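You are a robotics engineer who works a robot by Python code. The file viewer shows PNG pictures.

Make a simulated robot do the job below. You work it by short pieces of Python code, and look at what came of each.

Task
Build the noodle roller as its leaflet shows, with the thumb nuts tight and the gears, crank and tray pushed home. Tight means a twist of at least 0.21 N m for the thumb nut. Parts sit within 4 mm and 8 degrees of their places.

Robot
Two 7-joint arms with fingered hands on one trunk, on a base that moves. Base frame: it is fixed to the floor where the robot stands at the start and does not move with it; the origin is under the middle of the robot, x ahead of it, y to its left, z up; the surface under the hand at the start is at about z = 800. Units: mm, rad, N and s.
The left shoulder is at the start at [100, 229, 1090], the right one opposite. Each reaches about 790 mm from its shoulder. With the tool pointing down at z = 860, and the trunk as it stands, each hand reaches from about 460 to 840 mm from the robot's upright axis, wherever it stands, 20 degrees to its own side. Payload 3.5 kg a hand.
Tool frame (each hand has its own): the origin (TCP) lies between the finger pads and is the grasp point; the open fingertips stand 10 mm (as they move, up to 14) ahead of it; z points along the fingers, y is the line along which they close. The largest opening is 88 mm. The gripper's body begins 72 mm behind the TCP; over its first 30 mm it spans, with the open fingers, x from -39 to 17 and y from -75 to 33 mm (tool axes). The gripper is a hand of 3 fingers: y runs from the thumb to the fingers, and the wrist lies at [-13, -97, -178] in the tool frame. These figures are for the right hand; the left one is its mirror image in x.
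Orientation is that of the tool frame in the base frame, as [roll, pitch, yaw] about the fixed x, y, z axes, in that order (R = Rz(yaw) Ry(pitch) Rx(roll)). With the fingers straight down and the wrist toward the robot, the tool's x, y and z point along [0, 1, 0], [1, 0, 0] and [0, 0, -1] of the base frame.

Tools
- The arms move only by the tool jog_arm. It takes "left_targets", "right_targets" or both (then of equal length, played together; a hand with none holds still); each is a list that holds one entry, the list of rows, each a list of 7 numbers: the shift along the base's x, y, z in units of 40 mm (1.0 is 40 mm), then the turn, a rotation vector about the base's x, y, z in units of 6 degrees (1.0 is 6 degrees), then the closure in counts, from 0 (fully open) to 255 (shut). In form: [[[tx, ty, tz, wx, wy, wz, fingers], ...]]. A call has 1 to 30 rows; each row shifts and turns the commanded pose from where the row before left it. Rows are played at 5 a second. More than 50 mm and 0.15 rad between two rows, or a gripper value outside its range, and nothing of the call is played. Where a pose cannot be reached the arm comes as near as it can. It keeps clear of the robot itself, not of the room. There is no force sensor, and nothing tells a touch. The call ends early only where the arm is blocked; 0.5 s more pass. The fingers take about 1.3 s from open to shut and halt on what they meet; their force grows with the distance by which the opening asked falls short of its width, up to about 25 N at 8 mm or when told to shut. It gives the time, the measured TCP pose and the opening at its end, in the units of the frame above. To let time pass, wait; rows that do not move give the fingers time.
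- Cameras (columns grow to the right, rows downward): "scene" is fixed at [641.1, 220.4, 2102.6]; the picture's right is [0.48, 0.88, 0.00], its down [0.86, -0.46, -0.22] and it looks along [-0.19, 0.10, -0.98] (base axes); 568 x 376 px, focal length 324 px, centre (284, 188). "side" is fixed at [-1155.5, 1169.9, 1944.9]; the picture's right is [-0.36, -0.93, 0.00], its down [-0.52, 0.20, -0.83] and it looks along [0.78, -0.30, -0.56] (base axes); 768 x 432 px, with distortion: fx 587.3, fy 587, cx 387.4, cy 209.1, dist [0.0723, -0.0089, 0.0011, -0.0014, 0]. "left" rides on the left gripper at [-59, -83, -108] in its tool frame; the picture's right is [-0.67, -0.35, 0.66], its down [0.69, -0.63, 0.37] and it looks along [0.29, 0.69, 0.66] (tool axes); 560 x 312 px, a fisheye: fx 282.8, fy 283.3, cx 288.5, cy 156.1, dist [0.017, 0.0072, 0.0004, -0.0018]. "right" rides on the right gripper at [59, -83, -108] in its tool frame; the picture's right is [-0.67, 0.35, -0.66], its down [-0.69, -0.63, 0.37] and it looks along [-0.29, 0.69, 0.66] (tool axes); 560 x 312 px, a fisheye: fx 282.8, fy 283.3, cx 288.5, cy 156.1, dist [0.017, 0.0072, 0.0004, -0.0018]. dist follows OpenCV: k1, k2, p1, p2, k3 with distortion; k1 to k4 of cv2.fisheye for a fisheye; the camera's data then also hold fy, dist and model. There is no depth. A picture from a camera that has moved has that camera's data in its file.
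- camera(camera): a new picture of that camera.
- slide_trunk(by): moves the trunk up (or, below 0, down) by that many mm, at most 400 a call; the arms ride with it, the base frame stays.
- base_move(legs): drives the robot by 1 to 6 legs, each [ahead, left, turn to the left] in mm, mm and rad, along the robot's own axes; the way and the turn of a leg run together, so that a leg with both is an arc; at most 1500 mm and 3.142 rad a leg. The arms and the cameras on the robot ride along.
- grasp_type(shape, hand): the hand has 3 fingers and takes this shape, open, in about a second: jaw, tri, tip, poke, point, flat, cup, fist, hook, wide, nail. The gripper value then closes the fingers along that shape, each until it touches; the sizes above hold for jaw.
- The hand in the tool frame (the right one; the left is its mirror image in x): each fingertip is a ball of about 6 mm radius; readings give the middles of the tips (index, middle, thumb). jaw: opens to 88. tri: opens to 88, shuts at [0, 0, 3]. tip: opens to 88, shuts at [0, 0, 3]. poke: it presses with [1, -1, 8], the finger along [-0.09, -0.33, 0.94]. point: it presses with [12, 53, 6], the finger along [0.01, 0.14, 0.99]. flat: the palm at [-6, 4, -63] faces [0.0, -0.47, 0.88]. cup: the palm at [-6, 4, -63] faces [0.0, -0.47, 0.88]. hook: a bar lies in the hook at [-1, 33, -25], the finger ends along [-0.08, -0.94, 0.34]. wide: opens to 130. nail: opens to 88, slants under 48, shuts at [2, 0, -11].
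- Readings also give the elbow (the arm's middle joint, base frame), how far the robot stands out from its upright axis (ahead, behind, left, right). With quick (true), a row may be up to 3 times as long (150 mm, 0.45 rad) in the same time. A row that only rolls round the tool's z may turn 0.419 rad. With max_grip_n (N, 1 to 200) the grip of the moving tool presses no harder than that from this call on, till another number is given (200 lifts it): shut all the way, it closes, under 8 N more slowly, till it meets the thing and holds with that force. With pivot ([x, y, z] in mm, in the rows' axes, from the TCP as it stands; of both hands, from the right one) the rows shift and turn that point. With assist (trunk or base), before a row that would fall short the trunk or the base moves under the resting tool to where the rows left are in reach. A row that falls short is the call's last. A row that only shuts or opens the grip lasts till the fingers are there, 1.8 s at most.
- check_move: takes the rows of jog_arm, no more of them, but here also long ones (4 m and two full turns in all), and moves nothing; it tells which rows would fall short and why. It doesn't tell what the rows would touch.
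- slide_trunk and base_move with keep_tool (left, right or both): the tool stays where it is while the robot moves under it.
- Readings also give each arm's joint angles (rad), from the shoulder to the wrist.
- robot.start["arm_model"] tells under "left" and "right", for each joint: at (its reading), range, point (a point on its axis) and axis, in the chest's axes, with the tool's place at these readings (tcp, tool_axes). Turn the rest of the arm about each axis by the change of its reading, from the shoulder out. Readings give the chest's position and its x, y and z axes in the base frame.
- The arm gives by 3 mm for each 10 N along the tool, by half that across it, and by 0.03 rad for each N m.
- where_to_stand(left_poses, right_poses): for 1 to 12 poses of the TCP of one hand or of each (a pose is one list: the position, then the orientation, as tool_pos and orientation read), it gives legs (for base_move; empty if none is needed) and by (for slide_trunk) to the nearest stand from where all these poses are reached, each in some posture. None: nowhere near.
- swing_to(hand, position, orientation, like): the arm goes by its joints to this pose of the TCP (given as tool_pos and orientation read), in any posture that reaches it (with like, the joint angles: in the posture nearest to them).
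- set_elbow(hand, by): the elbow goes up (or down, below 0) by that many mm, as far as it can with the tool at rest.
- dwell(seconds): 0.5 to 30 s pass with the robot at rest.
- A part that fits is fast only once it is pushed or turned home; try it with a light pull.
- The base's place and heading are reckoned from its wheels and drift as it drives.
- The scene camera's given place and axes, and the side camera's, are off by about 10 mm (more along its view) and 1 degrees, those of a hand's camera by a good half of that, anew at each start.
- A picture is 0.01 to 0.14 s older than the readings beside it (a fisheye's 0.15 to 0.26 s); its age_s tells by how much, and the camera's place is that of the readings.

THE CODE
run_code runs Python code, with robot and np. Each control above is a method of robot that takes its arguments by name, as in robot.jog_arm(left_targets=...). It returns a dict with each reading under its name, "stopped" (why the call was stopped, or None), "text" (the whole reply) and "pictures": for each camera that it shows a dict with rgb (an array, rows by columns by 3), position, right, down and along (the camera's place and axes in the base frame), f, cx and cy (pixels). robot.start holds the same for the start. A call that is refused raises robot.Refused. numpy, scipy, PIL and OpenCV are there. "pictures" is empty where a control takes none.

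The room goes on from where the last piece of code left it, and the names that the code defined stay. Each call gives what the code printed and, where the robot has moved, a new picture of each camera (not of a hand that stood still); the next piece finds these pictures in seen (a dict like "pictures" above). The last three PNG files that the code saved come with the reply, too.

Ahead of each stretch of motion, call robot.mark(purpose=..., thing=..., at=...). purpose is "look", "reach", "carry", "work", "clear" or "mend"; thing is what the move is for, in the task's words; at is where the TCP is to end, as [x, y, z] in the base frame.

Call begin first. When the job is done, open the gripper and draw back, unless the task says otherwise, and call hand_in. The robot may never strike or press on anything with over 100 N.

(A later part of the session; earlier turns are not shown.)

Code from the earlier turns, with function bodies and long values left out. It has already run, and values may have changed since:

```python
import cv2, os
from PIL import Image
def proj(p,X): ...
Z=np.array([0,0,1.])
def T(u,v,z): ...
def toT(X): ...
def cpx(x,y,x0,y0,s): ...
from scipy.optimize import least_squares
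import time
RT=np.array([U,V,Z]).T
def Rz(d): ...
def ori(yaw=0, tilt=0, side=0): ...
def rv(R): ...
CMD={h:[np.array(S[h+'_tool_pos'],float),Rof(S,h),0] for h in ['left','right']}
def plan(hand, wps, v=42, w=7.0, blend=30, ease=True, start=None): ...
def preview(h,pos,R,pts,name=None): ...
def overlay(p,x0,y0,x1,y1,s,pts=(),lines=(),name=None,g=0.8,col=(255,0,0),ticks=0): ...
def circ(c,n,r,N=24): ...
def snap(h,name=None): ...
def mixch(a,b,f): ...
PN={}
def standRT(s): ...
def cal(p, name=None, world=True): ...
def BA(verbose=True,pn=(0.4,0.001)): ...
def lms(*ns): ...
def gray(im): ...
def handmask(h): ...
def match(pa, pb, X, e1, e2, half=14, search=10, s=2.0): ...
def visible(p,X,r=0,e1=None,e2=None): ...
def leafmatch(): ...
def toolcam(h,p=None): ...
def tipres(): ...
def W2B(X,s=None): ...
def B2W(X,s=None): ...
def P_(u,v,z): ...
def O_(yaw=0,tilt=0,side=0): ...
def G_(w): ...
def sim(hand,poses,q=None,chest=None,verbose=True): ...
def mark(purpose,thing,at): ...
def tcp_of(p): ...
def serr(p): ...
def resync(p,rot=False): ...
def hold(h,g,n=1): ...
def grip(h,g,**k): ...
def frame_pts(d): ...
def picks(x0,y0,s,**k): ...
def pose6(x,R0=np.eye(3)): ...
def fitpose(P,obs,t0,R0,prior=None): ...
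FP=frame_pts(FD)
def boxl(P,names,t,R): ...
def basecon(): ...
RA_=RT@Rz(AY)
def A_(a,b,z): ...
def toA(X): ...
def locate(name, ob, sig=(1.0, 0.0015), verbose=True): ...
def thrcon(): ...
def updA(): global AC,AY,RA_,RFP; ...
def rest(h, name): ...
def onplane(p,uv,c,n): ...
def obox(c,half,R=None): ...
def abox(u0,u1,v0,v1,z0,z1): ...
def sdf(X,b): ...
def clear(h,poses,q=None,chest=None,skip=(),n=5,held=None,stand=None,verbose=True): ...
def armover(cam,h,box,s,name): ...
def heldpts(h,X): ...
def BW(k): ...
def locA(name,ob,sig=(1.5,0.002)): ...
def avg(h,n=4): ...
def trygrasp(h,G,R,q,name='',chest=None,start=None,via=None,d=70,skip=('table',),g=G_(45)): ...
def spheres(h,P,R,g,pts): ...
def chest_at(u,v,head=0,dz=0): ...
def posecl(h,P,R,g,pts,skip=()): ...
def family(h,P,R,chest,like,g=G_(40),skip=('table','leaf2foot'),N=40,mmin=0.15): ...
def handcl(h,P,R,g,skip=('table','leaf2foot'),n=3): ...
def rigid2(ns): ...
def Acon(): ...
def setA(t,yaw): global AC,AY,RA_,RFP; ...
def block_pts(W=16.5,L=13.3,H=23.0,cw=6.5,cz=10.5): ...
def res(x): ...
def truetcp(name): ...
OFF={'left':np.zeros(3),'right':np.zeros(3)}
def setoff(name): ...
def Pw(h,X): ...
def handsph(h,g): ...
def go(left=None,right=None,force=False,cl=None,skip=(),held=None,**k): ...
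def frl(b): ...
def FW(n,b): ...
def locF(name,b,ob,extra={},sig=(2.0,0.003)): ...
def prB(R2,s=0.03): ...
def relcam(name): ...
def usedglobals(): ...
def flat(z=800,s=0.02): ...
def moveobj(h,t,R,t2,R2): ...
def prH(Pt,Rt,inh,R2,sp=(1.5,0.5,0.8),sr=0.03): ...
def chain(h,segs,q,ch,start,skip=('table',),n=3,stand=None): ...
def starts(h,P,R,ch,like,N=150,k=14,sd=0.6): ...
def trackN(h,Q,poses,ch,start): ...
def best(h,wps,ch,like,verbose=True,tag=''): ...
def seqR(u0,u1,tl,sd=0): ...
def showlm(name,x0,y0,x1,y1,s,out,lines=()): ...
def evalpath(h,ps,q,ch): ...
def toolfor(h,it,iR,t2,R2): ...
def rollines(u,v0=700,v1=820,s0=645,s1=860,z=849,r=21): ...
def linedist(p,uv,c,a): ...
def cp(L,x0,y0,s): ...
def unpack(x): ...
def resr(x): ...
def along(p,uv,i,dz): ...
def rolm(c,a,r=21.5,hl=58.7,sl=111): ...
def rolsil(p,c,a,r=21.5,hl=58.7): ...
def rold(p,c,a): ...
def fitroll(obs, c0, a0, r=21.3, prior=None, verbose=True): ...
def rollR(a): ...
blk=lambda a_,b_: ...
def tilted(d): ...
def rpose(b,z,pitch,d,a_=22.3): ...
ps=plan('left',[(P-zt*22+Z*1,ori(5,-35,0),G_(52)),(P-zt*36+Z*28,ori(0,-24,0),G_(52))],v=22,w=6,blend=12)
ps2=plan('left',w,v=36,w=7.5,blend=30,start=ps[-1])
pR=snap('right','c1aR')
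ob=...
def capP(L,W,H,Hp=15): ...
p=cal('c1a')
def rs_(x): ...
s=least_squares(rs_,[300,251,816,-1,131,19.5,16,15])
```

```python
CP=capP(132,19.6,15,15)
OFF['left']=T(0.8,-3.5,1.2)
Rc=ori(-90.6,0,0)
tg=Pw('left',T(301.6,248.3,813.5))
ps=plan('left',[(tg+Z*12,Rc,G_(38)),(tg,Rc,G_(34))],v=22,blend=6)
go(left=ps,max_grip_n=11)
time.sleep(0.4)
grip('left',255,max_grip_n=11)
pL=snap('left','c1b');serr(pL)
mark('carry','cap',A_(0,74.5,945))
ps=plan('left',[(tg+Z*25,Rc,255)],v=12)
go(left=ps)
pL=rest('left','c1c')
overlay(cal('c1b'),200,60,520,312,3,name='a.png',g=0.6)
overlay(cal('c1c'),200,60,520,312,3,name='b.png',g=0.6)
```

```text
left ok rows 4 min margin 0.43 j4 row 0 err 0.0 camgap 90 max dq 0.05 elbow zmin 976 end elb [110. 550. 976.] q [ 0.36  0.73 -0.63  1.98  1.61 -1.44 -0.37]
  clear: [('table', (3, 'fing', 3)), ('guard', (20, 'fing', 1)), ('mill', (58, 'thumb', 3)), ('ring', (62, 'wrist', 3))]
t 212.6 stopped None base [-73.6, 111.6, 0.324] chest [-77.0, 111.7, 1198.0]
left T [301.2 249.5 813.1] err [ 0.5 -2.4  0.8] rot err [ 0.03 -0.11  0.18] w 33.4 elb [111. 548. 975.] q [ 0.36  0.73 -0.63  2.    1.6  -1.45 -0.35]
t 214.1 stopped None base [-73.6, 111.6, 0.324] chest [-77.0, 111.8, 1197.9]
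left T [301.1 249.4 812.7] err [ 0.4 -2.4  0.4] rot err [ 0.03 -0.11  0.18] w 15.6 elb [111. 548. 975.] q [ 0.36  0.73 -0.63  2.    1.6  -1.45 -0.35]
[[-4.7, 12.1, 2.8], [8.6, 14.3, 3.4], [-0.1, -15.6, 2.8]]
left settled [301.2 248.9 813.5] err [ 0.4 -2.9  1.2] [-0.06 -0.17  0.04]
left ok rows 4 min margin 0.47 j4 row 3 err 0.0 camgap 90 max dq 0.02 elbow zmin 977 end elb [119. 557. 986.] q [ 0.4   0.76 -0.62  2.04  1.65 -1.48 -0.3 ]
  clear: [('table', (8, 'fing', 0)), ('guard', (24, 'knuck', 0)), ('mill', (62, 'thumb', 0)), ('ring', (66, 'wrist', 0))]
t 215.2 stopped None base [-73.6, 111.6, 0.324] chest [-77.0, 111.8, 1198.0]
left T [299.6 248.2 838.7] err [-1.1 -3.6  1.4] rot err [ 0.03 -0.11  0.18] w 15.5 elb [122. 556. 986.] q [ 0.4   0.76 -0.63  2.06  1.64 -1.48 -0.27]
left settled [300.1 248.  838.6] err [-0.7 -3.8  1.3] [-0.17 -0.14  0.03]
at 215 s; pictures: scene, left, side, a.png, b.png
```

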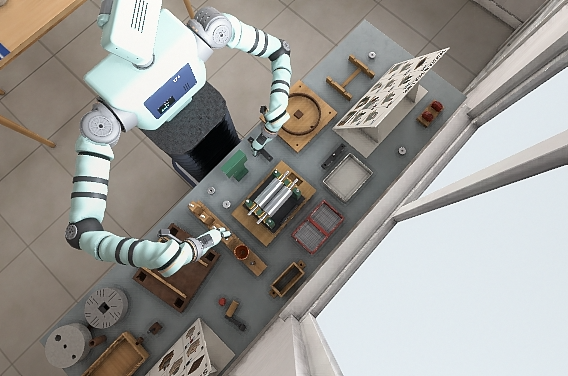

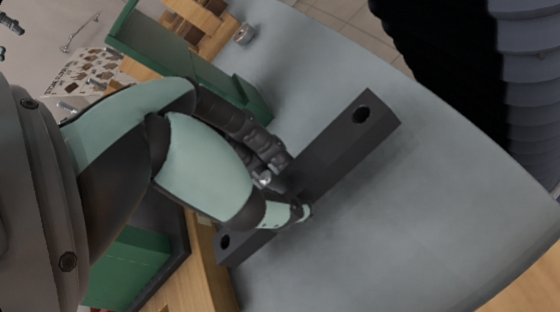

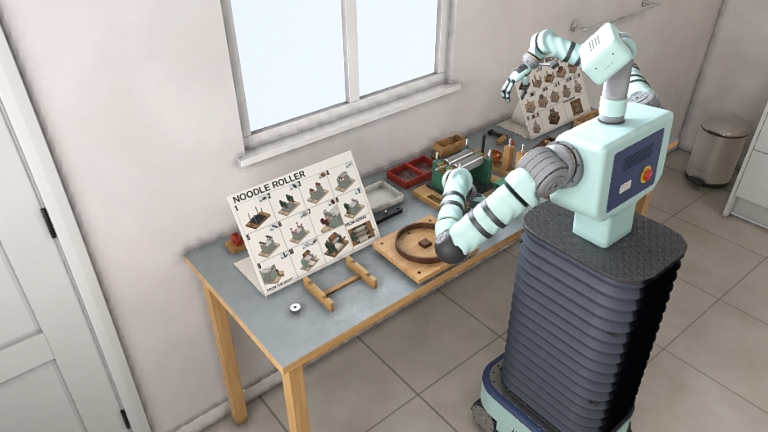

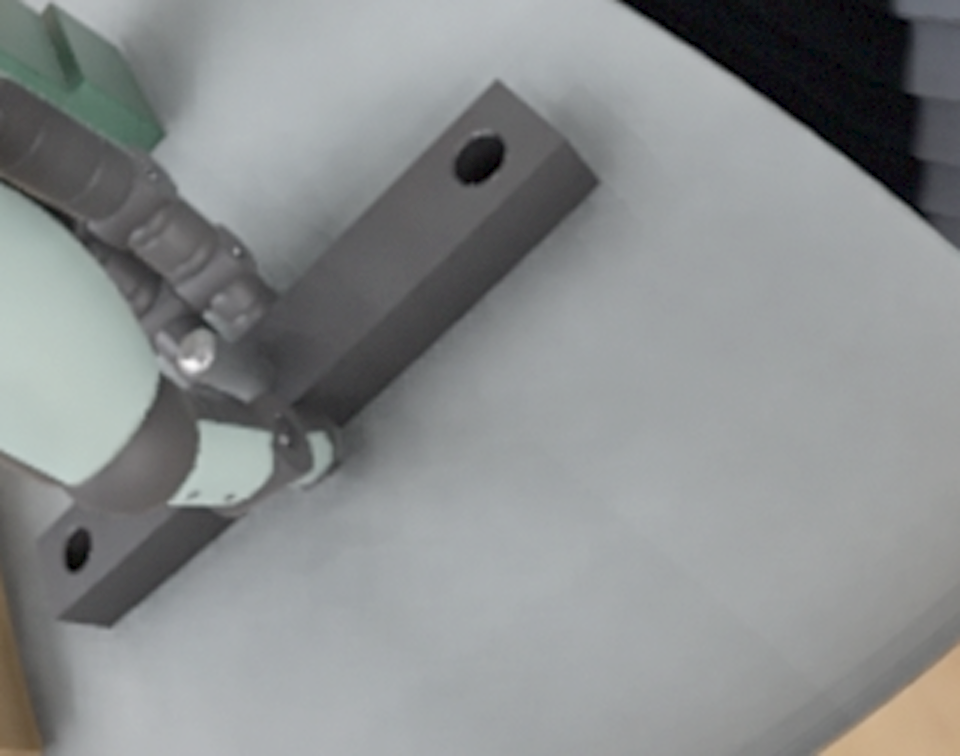

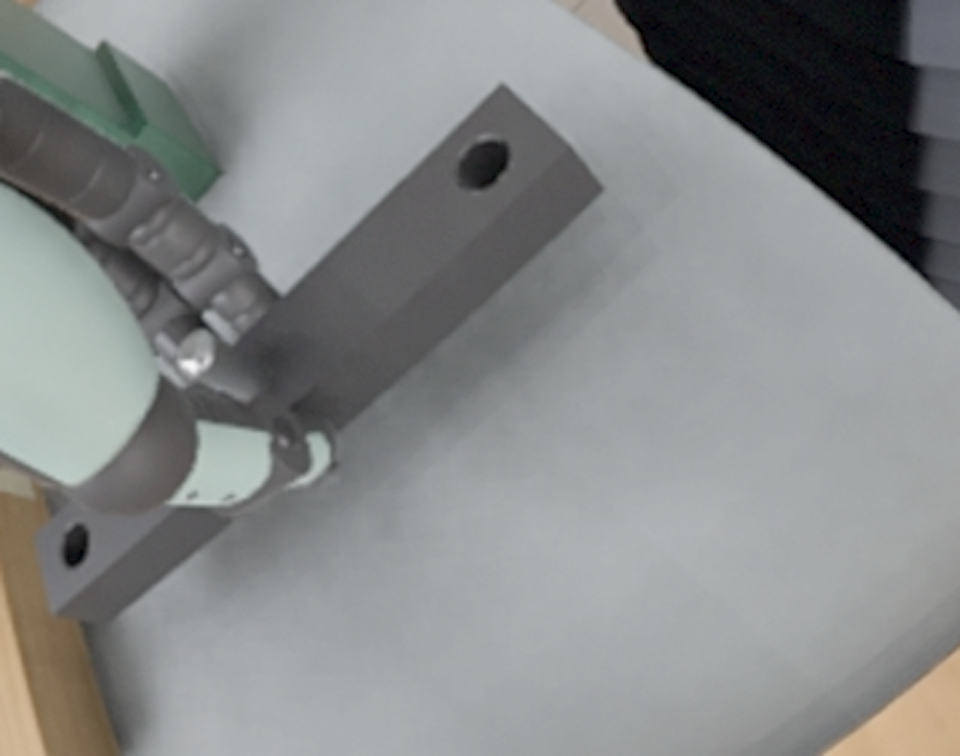

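```python
p=cal('c1c')
overlay(p,335,75,415,145,12,name='a.png',g=0.55,ticks=10)
overlay(p,200,160,300,280,8,name='b.png',g=0.55,ticks=10)
```

```text
at 215 s; pictures: a.png, b.png
```

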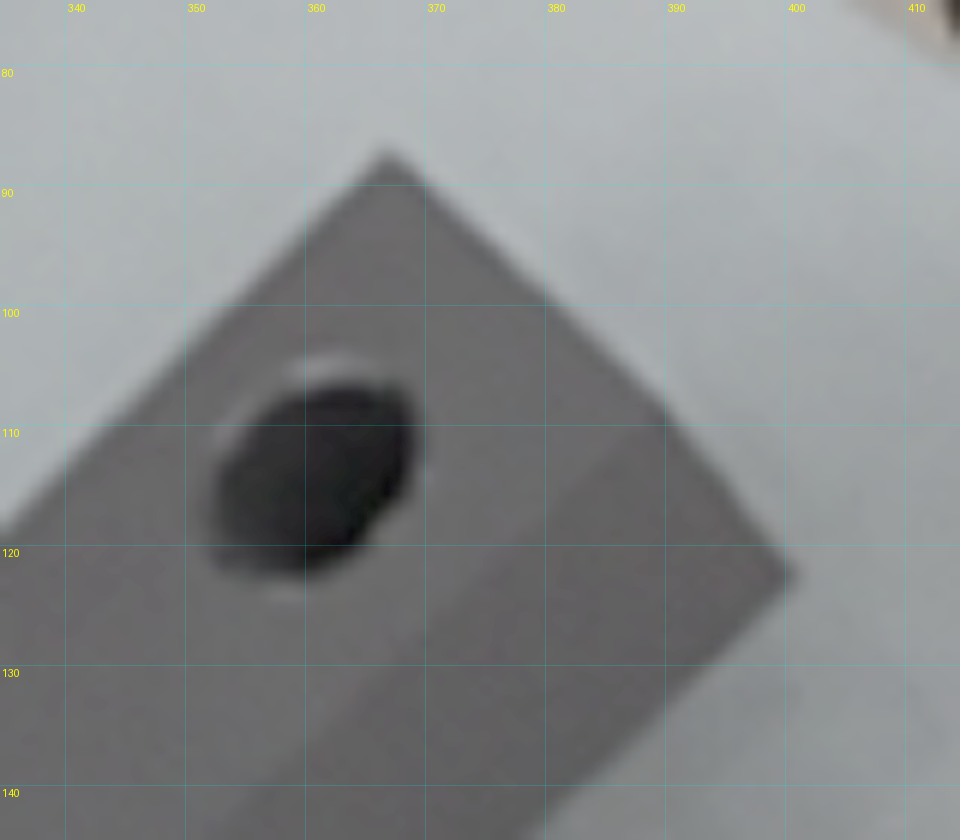

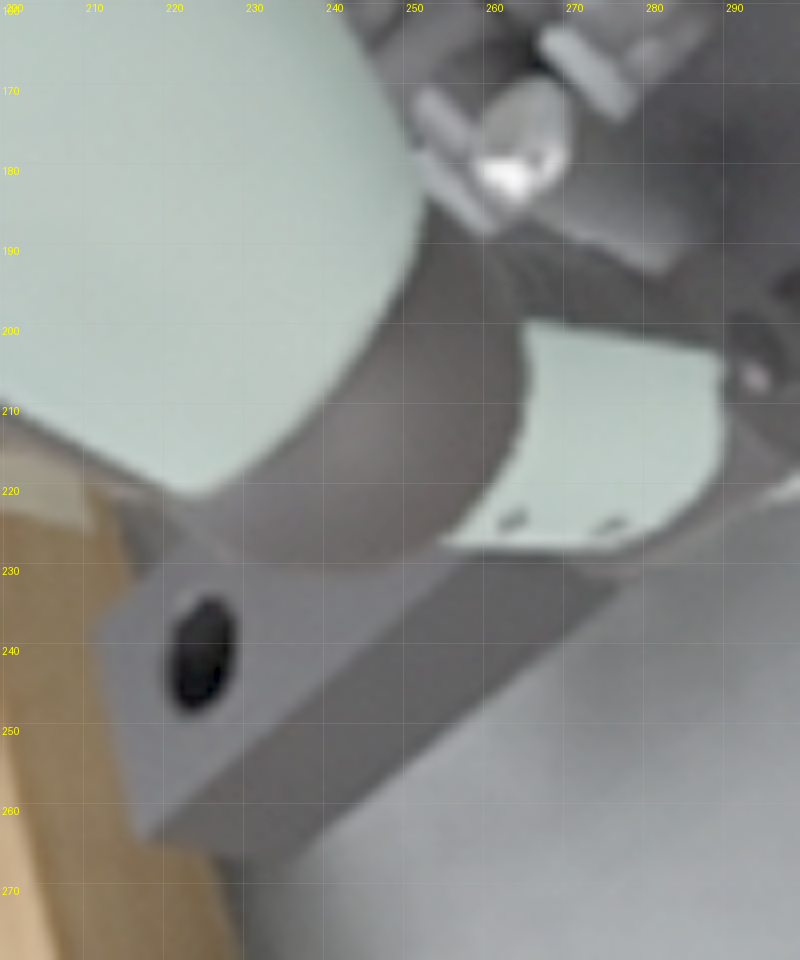

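```python
obc={**picks(335,75,12,FR=(388,143),FL=(662,398),FLb=(802,575),hF=(315,480)),**picks(200,160,8,BR=(93,637),BL=(138,842),BLb=(278,872),hB=(202,655),pin=(522,130))}
Pt,Rt=truetcp('c1c')
t,R=fitpose(CP,{'c1c':obc},T(300,249,840),RT)
it=Rt.T@(t-Pt);iR=Rt.T@R;print(it.round(1),np.degrees(RT.T@rv(R@RT.T)).round(2))
def capl(t,R):
    L=[boxl(CP,['FR','FL','BL','BR','FR'],t,R),boxl(CP,['FL','FLb','BLb','BL'],t,R),boxl(CP,['FR','FRb','BRb','BR'],t,R),boxl(CP,['FRb','FLb'],t,R),boxl(CP,['BRb','BLb'],t,R)]
    return L+[circ(R@CP[k]+t,R[:,2],4.5,24) for k in('hF','hB')]
def rodl(b): return [circ(A_(a,b,z),Z,4,16) for a in(-54.2,54.2) for z in(966.5,947)]+[[A_(a,b,931),A_(a,b,966.5)] for a in(-54.2,54.2)]
OFF['left']=T(0.5,-3.6,1.3)
tp,tR=toolfor('left',it,iR,A_(0,74.5,966.5+15+14),RA_)
print(toT(tp),np.degrees(RT.T@rv(tR@ori(-90).T)))
hp=np.array([iR@np.array([x,y,z])+it for x in np.linspace(-66,66,7) for y in(-10,10) for z in(0,-15)])
w=[(Pw('left',T(303,249,930)),CMD['left'][1],255),(Pw('left',T(345,240,1008)),tR,255),(tp+T(-30,5,16),tR,255),(tp,tR,255)]
ps=plan('left',w,v=30,blend=30);sim('left',ps);clear('left',ps,held=hp,n=6)
im=preview('left',tp,tR,capl(A_(0,74.5,995.5),RA_)+rodl(74.5));Image.fromarray(cv2.resize(im,None,fx=2,fy=2)).save('a.png')
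overlay(cal('c1aR'),140,0,320,170,6,lines=capl(A_(0,74.5,995.5),RA_)+rodl(74.5)+rodl(-74.5),name='b.png')
```

```text
rms 0.49 max 1.06 t [299.2 247.8 839.6] sd [0.1 0.3 0.3] [0.78 0.29 0.25]
[[ 0.999  0.03  -0.012]
 [-0.031  0.999 -0.013]
 [ 0.012  0.014  1.   ]]
[-0.8  0.3 -1. ] [ 0.78 -0.69 -1.75]
[492.60492611 205.12804017 993.17735814] [-0.95475287  0.53610373  1.90323639]
left ok rows 13 min margin 0.33 j4 row 3 err 0.0 camgap 81 max dq 0.14 elbow zmin 994 end elb [ 281.  470. 1094.] q [ 1.09  0.6  -0.63  1.37  2.04 -1.7  -0.25]
  clear: [('rod-5474', (14, 'held', 12)), ('rod5474', (14, 'held', 12)), ('guard', (25, 'knuck', 1)), ('wood', (30, 'held', 0)), ('rollF2', (36, 'held', 12)), ('rollR2', (36, 'held', 12))]
at 215 s; pictures: a.png, b.png
```

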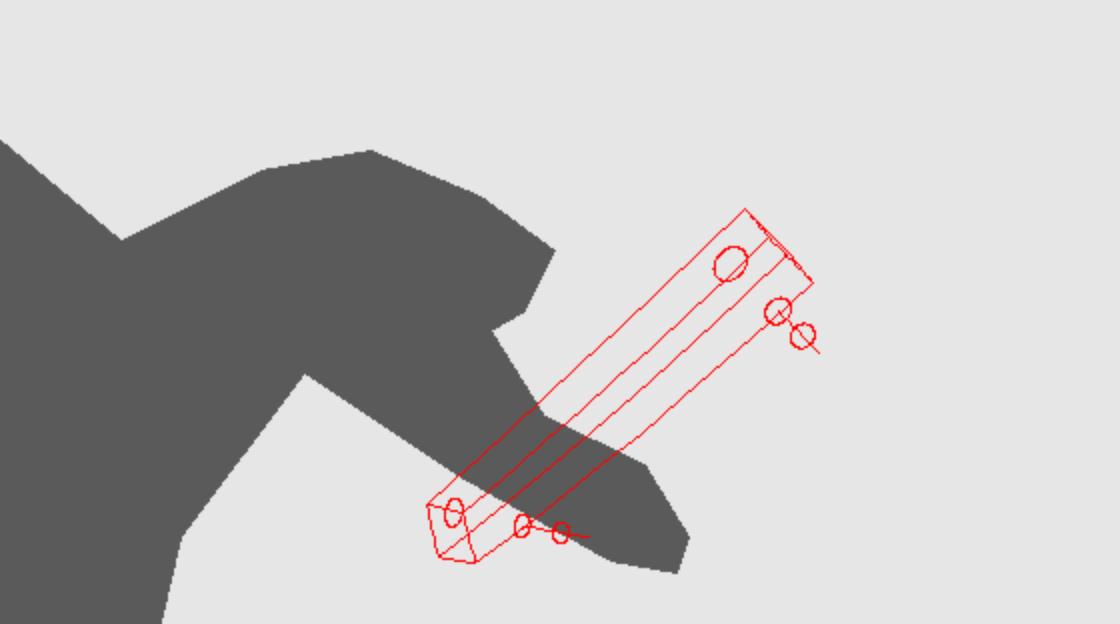

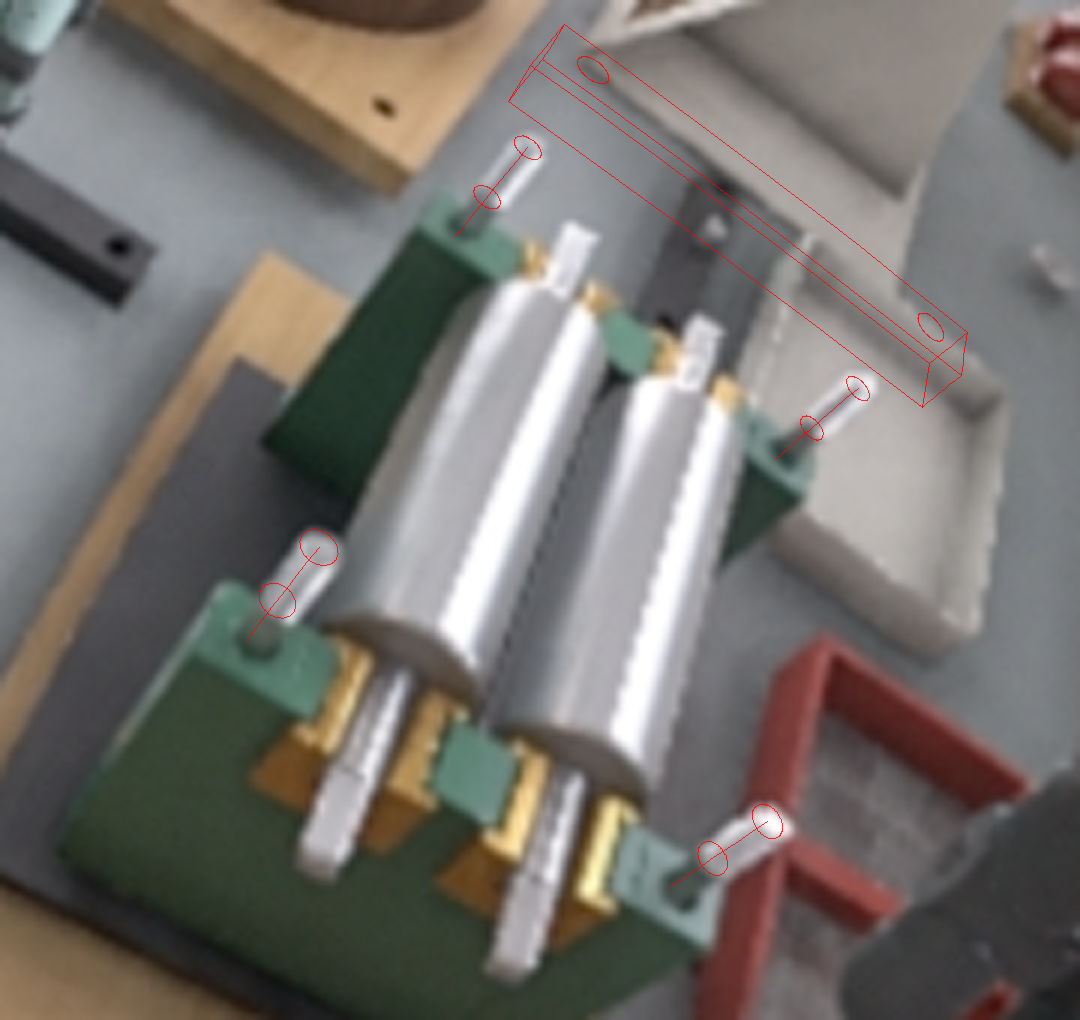

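```python
go(left=ps,cl=8,held=hp)
pL=rest('left','c1d');pR=snap('right','c1dR')
Pt,Rt=truetcp('c1d');t=Pt+Rt@it;R=Rt@iR;print(toA(t))
overlay(cal('c1d'),190,60,450,312,4,lines=capl(t,R)+rodl(74.5),name='a.png',g=0.6)
overlay(cal('c1dR'),200,0,320,100,9,lines=capl(t,R)+rodl(74.5),name='b.png')
```

```text
left ok rows 13 min margin 0.33 j4 row 3 err 0.0 camgap 81 max dq 0.14 elbow zmin 994 end elb [ 281.  470. 1094.] q [ 1.09  0.6  -0.63  1.37  2.04 -1.7  -0.25]
  clear: [('rod-5474', (14, 'held', 12)), ('rod5474', (14, 'held', 12)), ('guard', (25, 'knuck', 1)), ('wood', (30, 'held', 0))]
t 218.3 stopped None base [-73.6, 111.6, 0.324] chest [-75.7, 111.5, 1197.9]
left T [493.  200.3 993.7] err [ 0.3 -4.8  0.5] rot err [-0.18  0.02 -0.03] w 13.7 elb [ 279.  471. 1093.] q [ 1.09  0.6  -0.62  1.4   2.04 -1.71 -0.23]
left settled [493.8 201.6 992.3] err [ 1.1 -3.4 -0.9] [-0.15 -0.03 -0.2 ]
[  0.64671295  74.73719681 993.29558735]
at 218 s; pictures: scene, left, side, a.png, b.png
```

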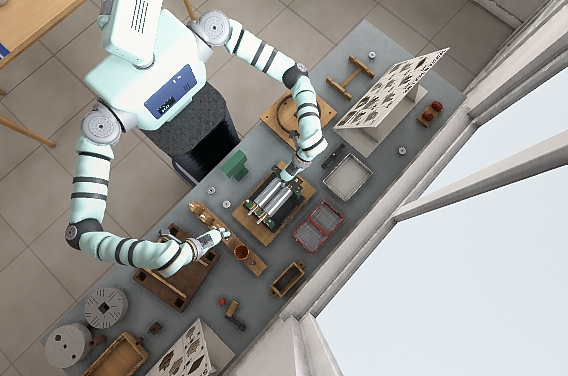

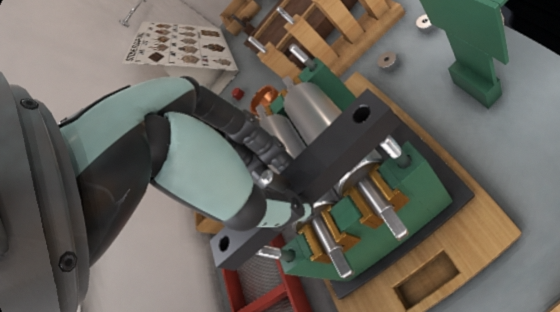

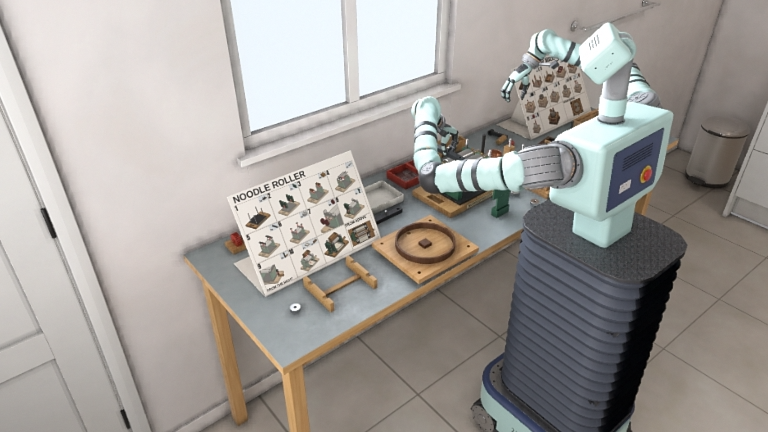

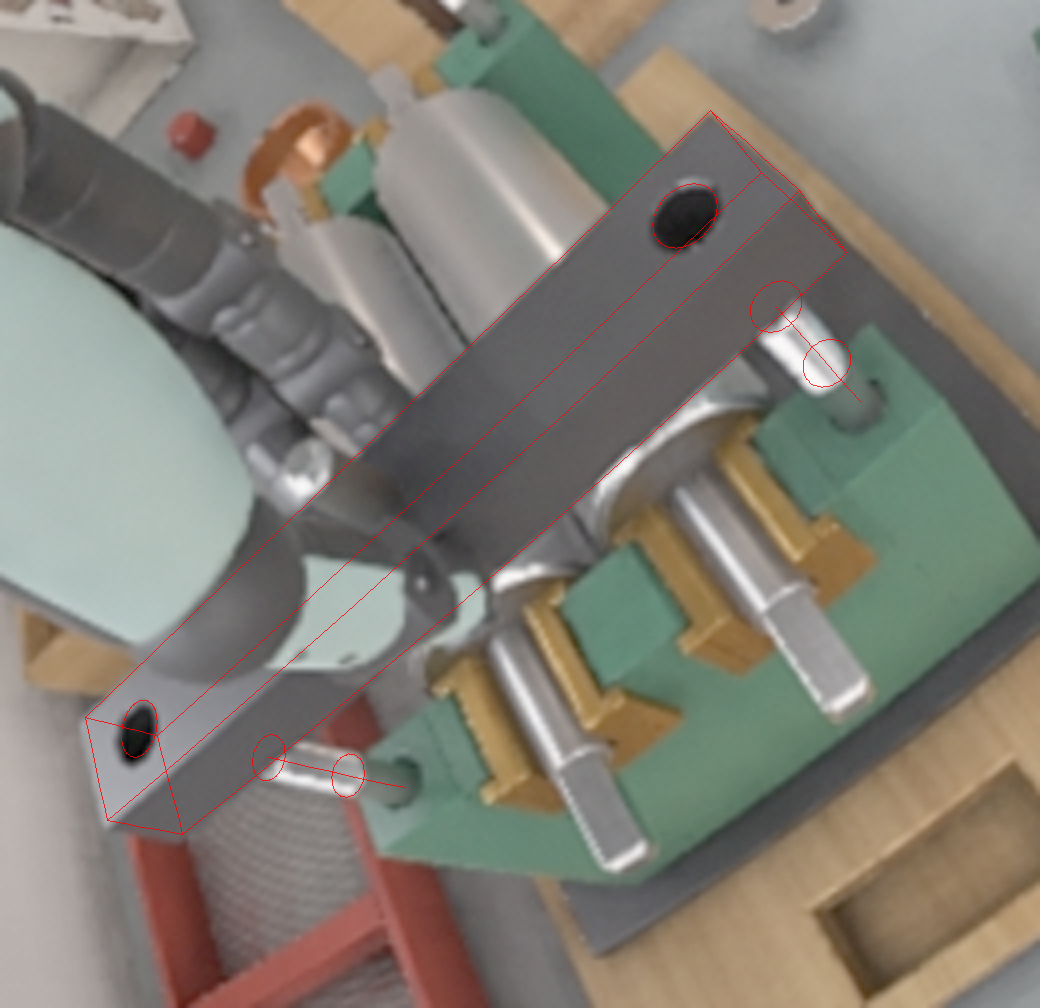

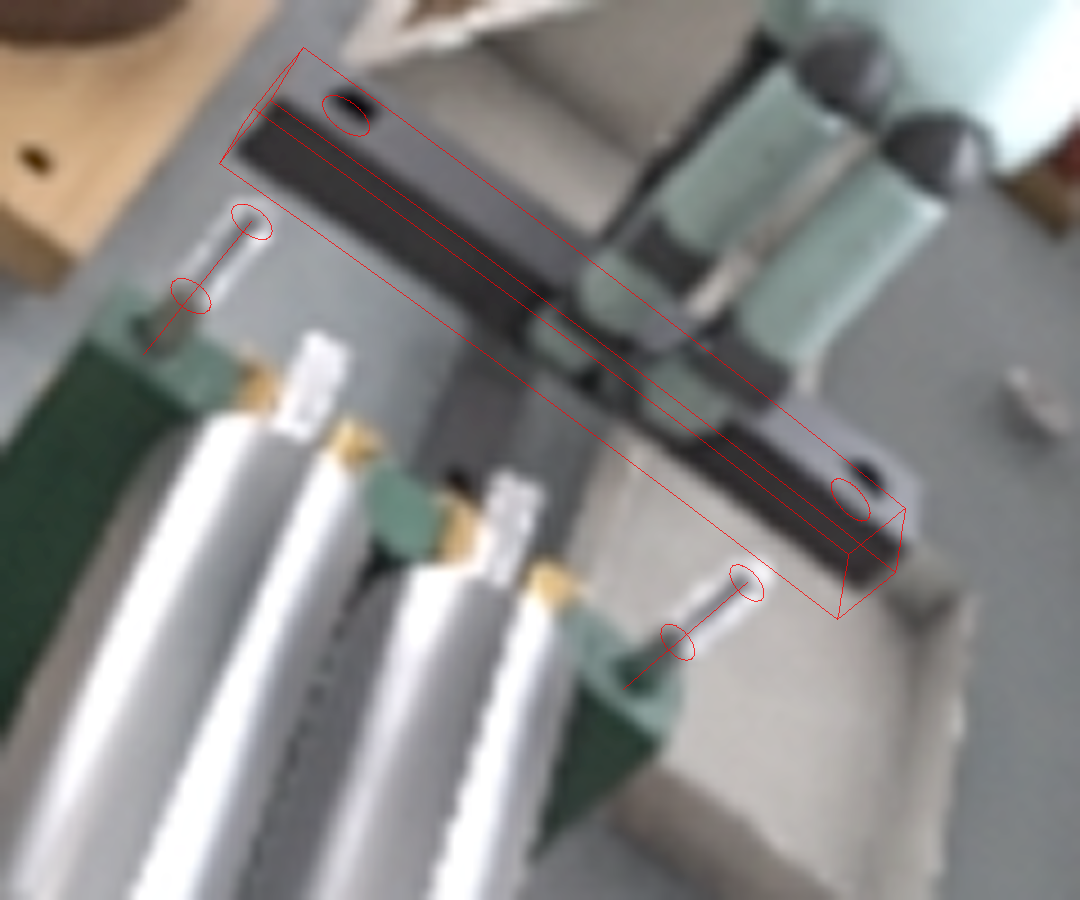

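```python
print({k:np.round(v,1) for k,v in FP.items()})
p=cal('c1d')
overlay(p,345,80,435,180,11,name='a.png',g=0.7,ticks=10)
overlay(p,200,220,310,300,10,name='b.png',g=0.7,ticks=10)
overlay(p,230,0,530,312,3,name='c.png',g=0.8,ticks=20)
```

```text
{'hR': array([-53.9,   0. ,  99. ]), 'hbR': array([-53.9,   0. ,   0. ]), 'tFR': array([-64.6,  -9.8,  99. ]), 'bFR': array([-64.6,  -9.8,   0. ]), 'tiFR': array([-35.8,  -9.8,  99. ]), 'mFR': array([-8.9, -9.8, 99. ]), 'soFR': array([-35.8,  -9.8,  75.5]), 'siFR': array([-8.9, -9.8, 75.5]), 'tBR': array([-64.6,   9.8,  99. ]), 'bBR': array([-64.6,   9.8,   0. ]), 'tiBR': array([-35.8,   9.8,  99. ]), 'mBR': array([-8.9,  9.8, 99. ]), 'soBR': array([-35.8,   9.8,  75.5]), 'siBR': array([-8.9,  9.8, 75.5]), 'hL': array([53.9,  0. , 99. ]), 'hbL': array([53.9,  0. ,  0. ]), 'tFL': array([64.6, -9.8, 99. ]), 'bFL': array([64.6, -9.8,  0. ]), 'tiFL': array([35.8, -9.8, 99. ]), 'mFL': array([ 8.9, -9.8, 99. ]), 'soFL': array([35.8, -9.8, 75.5]), 'siFL': array([ 8.9, -9.8, 75.5]), 'tBL': array([64.6,  9.8, 99. ]), 'bBL': array([64.6,  9.8,  0. ]), 'tiBL': array([35.8,  9.8, 99. ]), 'mBL': array([ 8.9,  9.8, 99. ]), 'soBL': array([35.8,  9.8, 75.5]), 'siBL': array([ 8.9,  9.8, 75.5])}
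at 218 s; pictures: a.png, b.png, c.png
```

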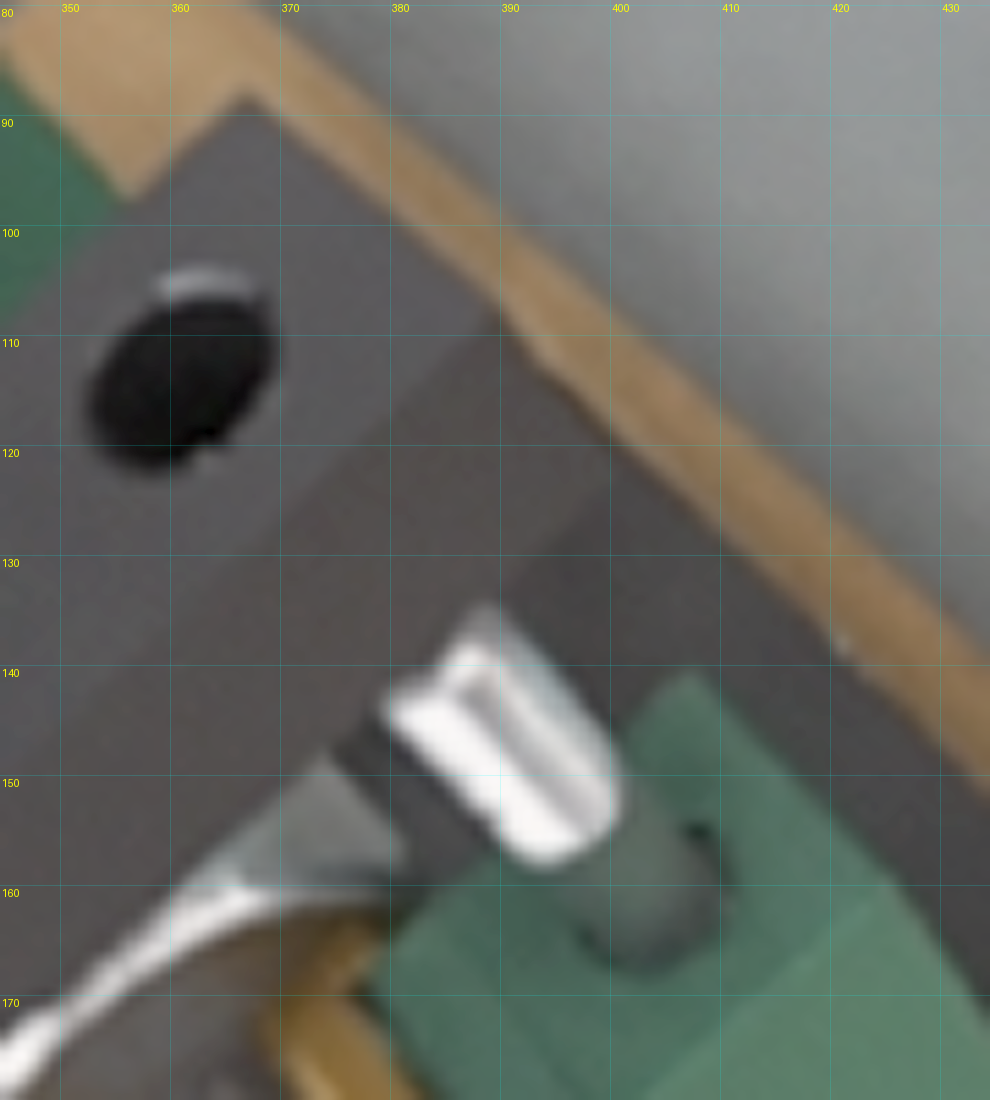

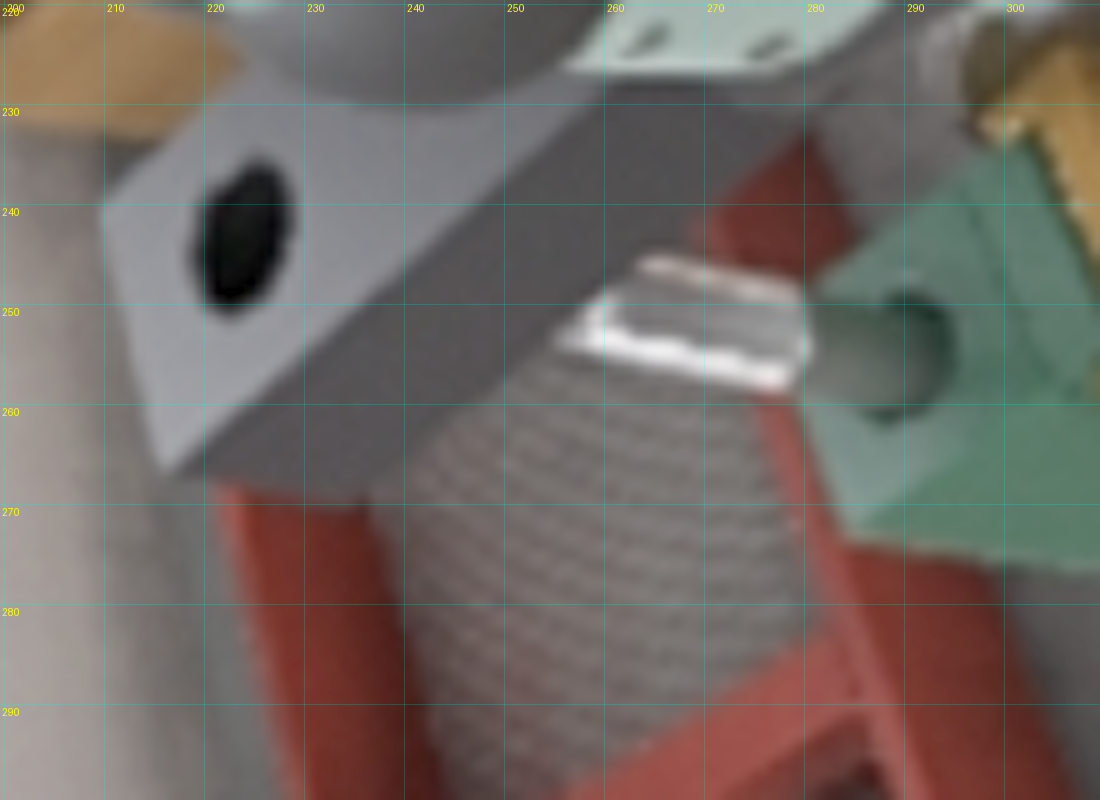

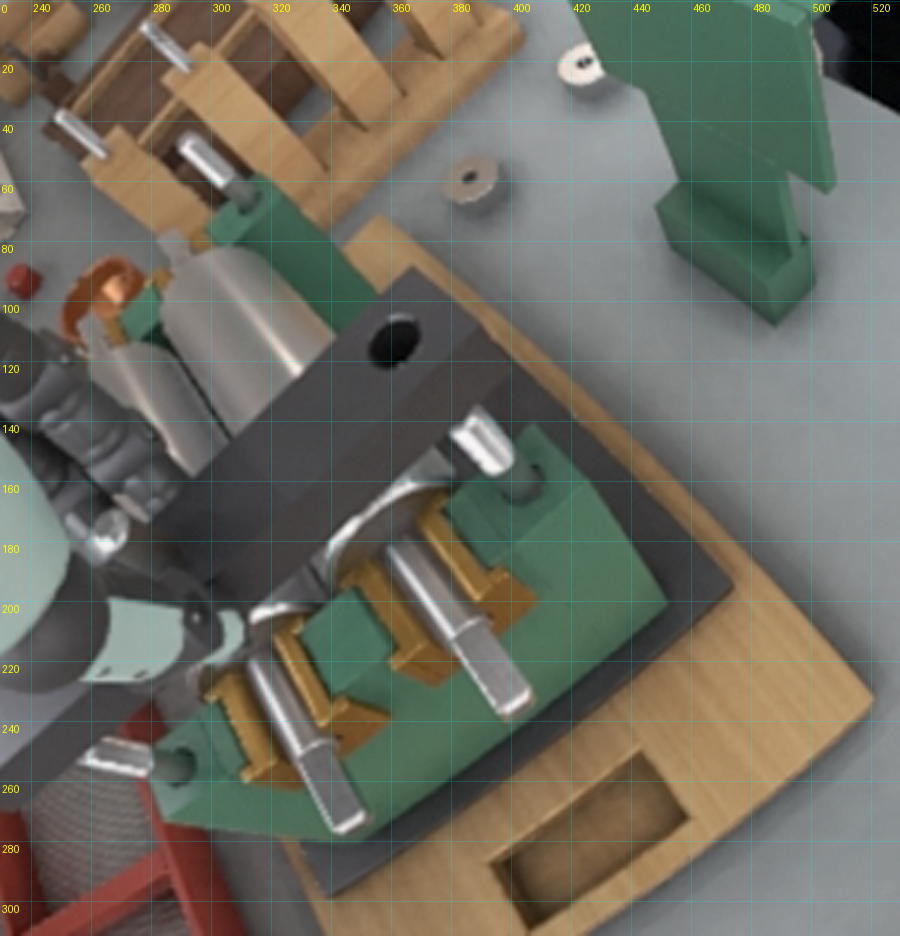

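```python
def cdist(p,uv,c,a,rad):
    Q=proj(p,circ(c,a,rad,72));A,B=Q[:-1],Q[1:];o=[]
    for w in uv:
        f=np.clip(((w-A)*(B-A)).sum(1)/((B-A)**2).sum(1),0,1);o.append(np.linalg.norm(A+f[:,None]*(B-A)-w,axis=1).min())
    return np.array(o)
def locate2(name,pts=(),mid=(),cir=(),sig=(2.0,0.004),verbose=True):
    # pts: [(X,uv,weight)], mid: [(uv1,uv2,c,a)] two silhouette points of a cylinder (radius free), cir: [(uvs,c,a,r)]
    def res_(x):
        PN[name]=x;p=cal(name);o=[(proj(p,X)[0]-uv)*w/0.4 for X,uv,w in pts]
        for u1,u2,c,a in mid:
            D=np.linalg.norm(c-p['position'])/p['f'];d=linedist(p,np.array([u1,u2]),c,a);o.append([(d[0]-d[1])/2/D/0.25])
        for uv,c,a,r in cir: o.append(cdist(p,uv,c,a,r)/0.4)
        return np.r_[np.concatenate(o),x[:3]/sig[0],x[3:]/sig[1]]
    s=least_squares(res_,np.zeros(6),x_scale=[1,1,1,.003,.003,.003],loss='soft_l1',f_scale=2);res_(s.x)
    if verbose: print('locate',name,toT(s.x[:3]).round(1),np.degrees(s.x[3:]).round(2),(s.fun[:-6]*0.4).round(1))
a_=lambda x,y:np.array(cpx(x,y,345,80,11));b_=lambda x,y:np.array(cpx(x,y,200,220,10));c_=lambda x,y:np.array(cpx(x,y,230,0,3))
rF=A_(-54.2,74.5,950);rB=A_(54.2,74.5,950)
locate2('c1d',pts=[(A_(-84,94.6,832),c_(735,586),1),(A_(84,94.6,832),c_(328,895),1),(A_(-95,150,825.5),c_(874,697),.7),(A_(-95,-150,825.5),c_(378,214),.5),(A_(-54.2,-74.5,966.5),c_(188,144),.7),
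  (FW('tFR',74.5),a_(882,897),.5),(FW('tBR',74.5),a_(692,668),.5),(FW('tFL',74.5),b_(843,535),.5),(FW('bFR',74.5),c_(668,602),.5)],
  mid=[(a_(510,615),a_(400,740),rF,Z),(a_(605,732),a_(490,832),rF,Z),(b_(660,254),b_(620,362),rB,Z),(b_(790,280),b_(765,392),rB,Z)],
  cir=[([a_(545,868),a_(605,835)],A_(-54.2,74.5,947),Z,4),([b_(812,345)],A_(54.2,74.5,947),Z,4)])
obc={**picks(345,80,11,FR=(246,88),FL=(497,305),hF=(182,380)),**picks(200,220,10,BR=(100,207),BL=(163,476),BLb=(357,506),hB=(241,236)),'pin':c_(110,526)}
obc['FLb']=a_(628,463)
t,R=fitpose(CP,{'c1d':obc},t,R)
print(toA(t),[toA(t+R@(CP[k]-[0,0,15])).round(1) for k in('hF','hB')],np.degrees(RA_.T@rv(R@RA_.T)).round(2))
overlay(cal('c1d'),190,60,450,312,4,lines=capl(t,R)+rodl(74.5),name='a.png',g=0.6)
overlay(cal('c1dR'),160,0,320,160,7,name='b.png',ticks=10)
```

```text
locate c1d [-1.1  0.8  2.1] [-0.02 -0.1  -0.17] [-0.9 -0.5  0.1  0.6  0.4  0.5  0.3 -0.4  0.3 -0.5 -0.2 -0.3 -0.3  0.8  1.1  0.4 -0.4  0.2  0.1 -0.  -0.2  0.3  0.6  0.   0.1]
rms 0.48 max 0.93 t [491.7 202.4 995. ] sd [0.1 0.3 0.3] [0.82 0.31 0.28]
[[ 0.999 -0.039 -0.024]
 [ 0.039  0.999  0.008]
 [ 0.023 -0.009  1.   ]]
[ -0.61818106  75.8547004  994.97050389] [array([-54.4,  74.3, 978.7]), array([ 53.9,  77.2, 981.2])] [-0.52 -1.35  1.51]
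at 218 s; pictures: a.png, b.png
```

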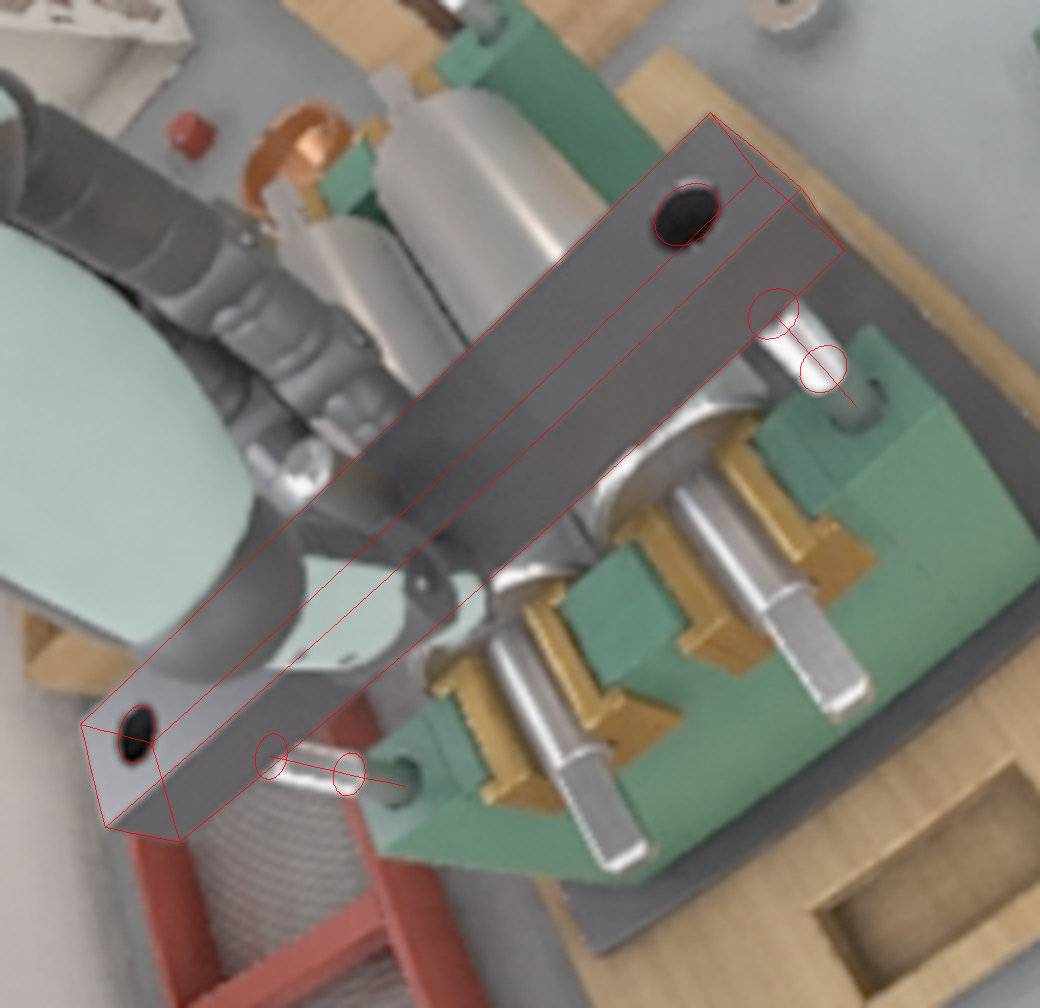

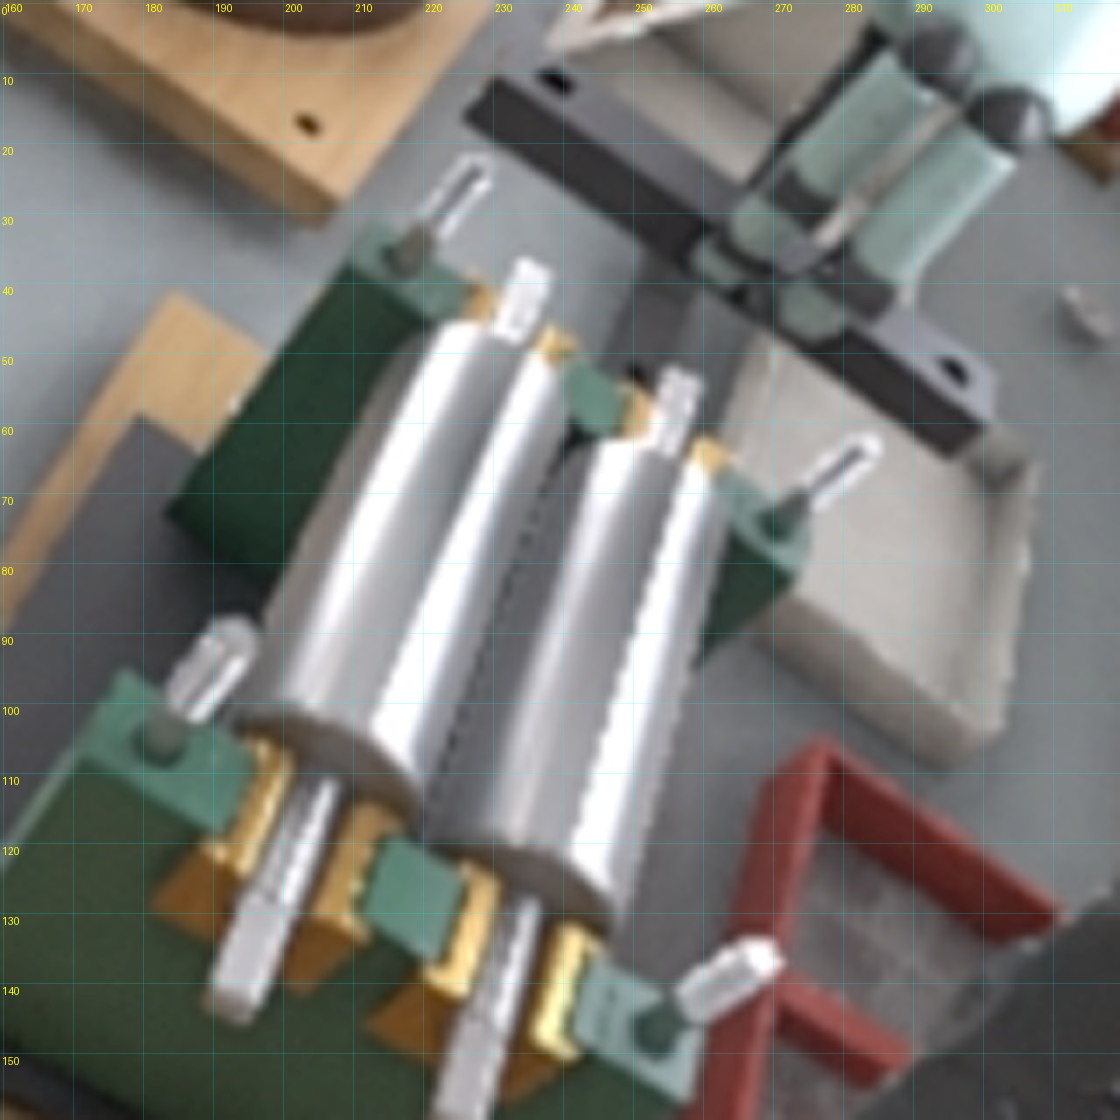

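```python
d_=lambda x,y:np.array(cpx(x,y,160,0,7))
RODT={'FL':A_(-54.2,74.5,966.5),'BL':A_(54.2,74.5,966.5),'FR':A_(-54.2,-74.5,966.5),'BR':A_(54.2,-74.5,966.5)}
obR=[(RODT['FL'],d_(476,168),1),(RODT['BL'],d_(866,447),1),(RODT['FR'],d_(233,636),1),(RODT['BR'],d_(763,955),1),(A_(-84,94.6,832),d_(138,413),1),(A_(-95,150,825.5),d_(175,290),.7),(FW('bBR',74.5),d_(164,512),.5),(FW('tFR',-74.5),d_(123,668),.5),(FW('tBR',-74.5),d_(80,757),.5)]
locate2('c1dR',pts=obR)
obr=picks(160,0,7,FR=(497,76),FRb=(462,120),BRb=(948,461),BR=(978,425),hF=(553,82),hB=(953,371))
t,R=fitpose(CP,{'c1d':obc,'c1dR':obr},t,R)
print(toA(t),[toA(t+R@(CP[k]-[0,0,15])).round(1) for k in('hF','hB')],np.degrees(RA_.T@rv(R@RA_.T)).round(2))
overlay(cal('c1dR'),200,0,320,100,9,lines=capl(t,R)+rodl(74.5),name='b.png')
```

```text
locate c1dR [ 0.5  0.6 -0.5] [ 0.19 -0.14  0.06] [ 0.4 -0.1 -0.   0.2  0.4 -0.2 -0.3 -0.1  0.1 -0.1 -0.4 -0.1 -0.4  0.8 -0.2  0.5 -0.  -0.1]
rms 0.62 max 1.56 t [491.9 202.5 995. ] sd [0.1 0.2 0.2] [0.84 0.2  0.18]
[[ 0.999 -0.035 -0.019]
 [ 0.035  0.999  0.003]
 [ 0.018 -0.004  1.   ]]
[ -0.43711658  75.89382284 994.99054551] [array([-54.3,  74.6, 979. ]), array([ 54.,  77., 981.])] [-0.2  -1.06  1.26]
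at 218 s; pictures: b.png
```

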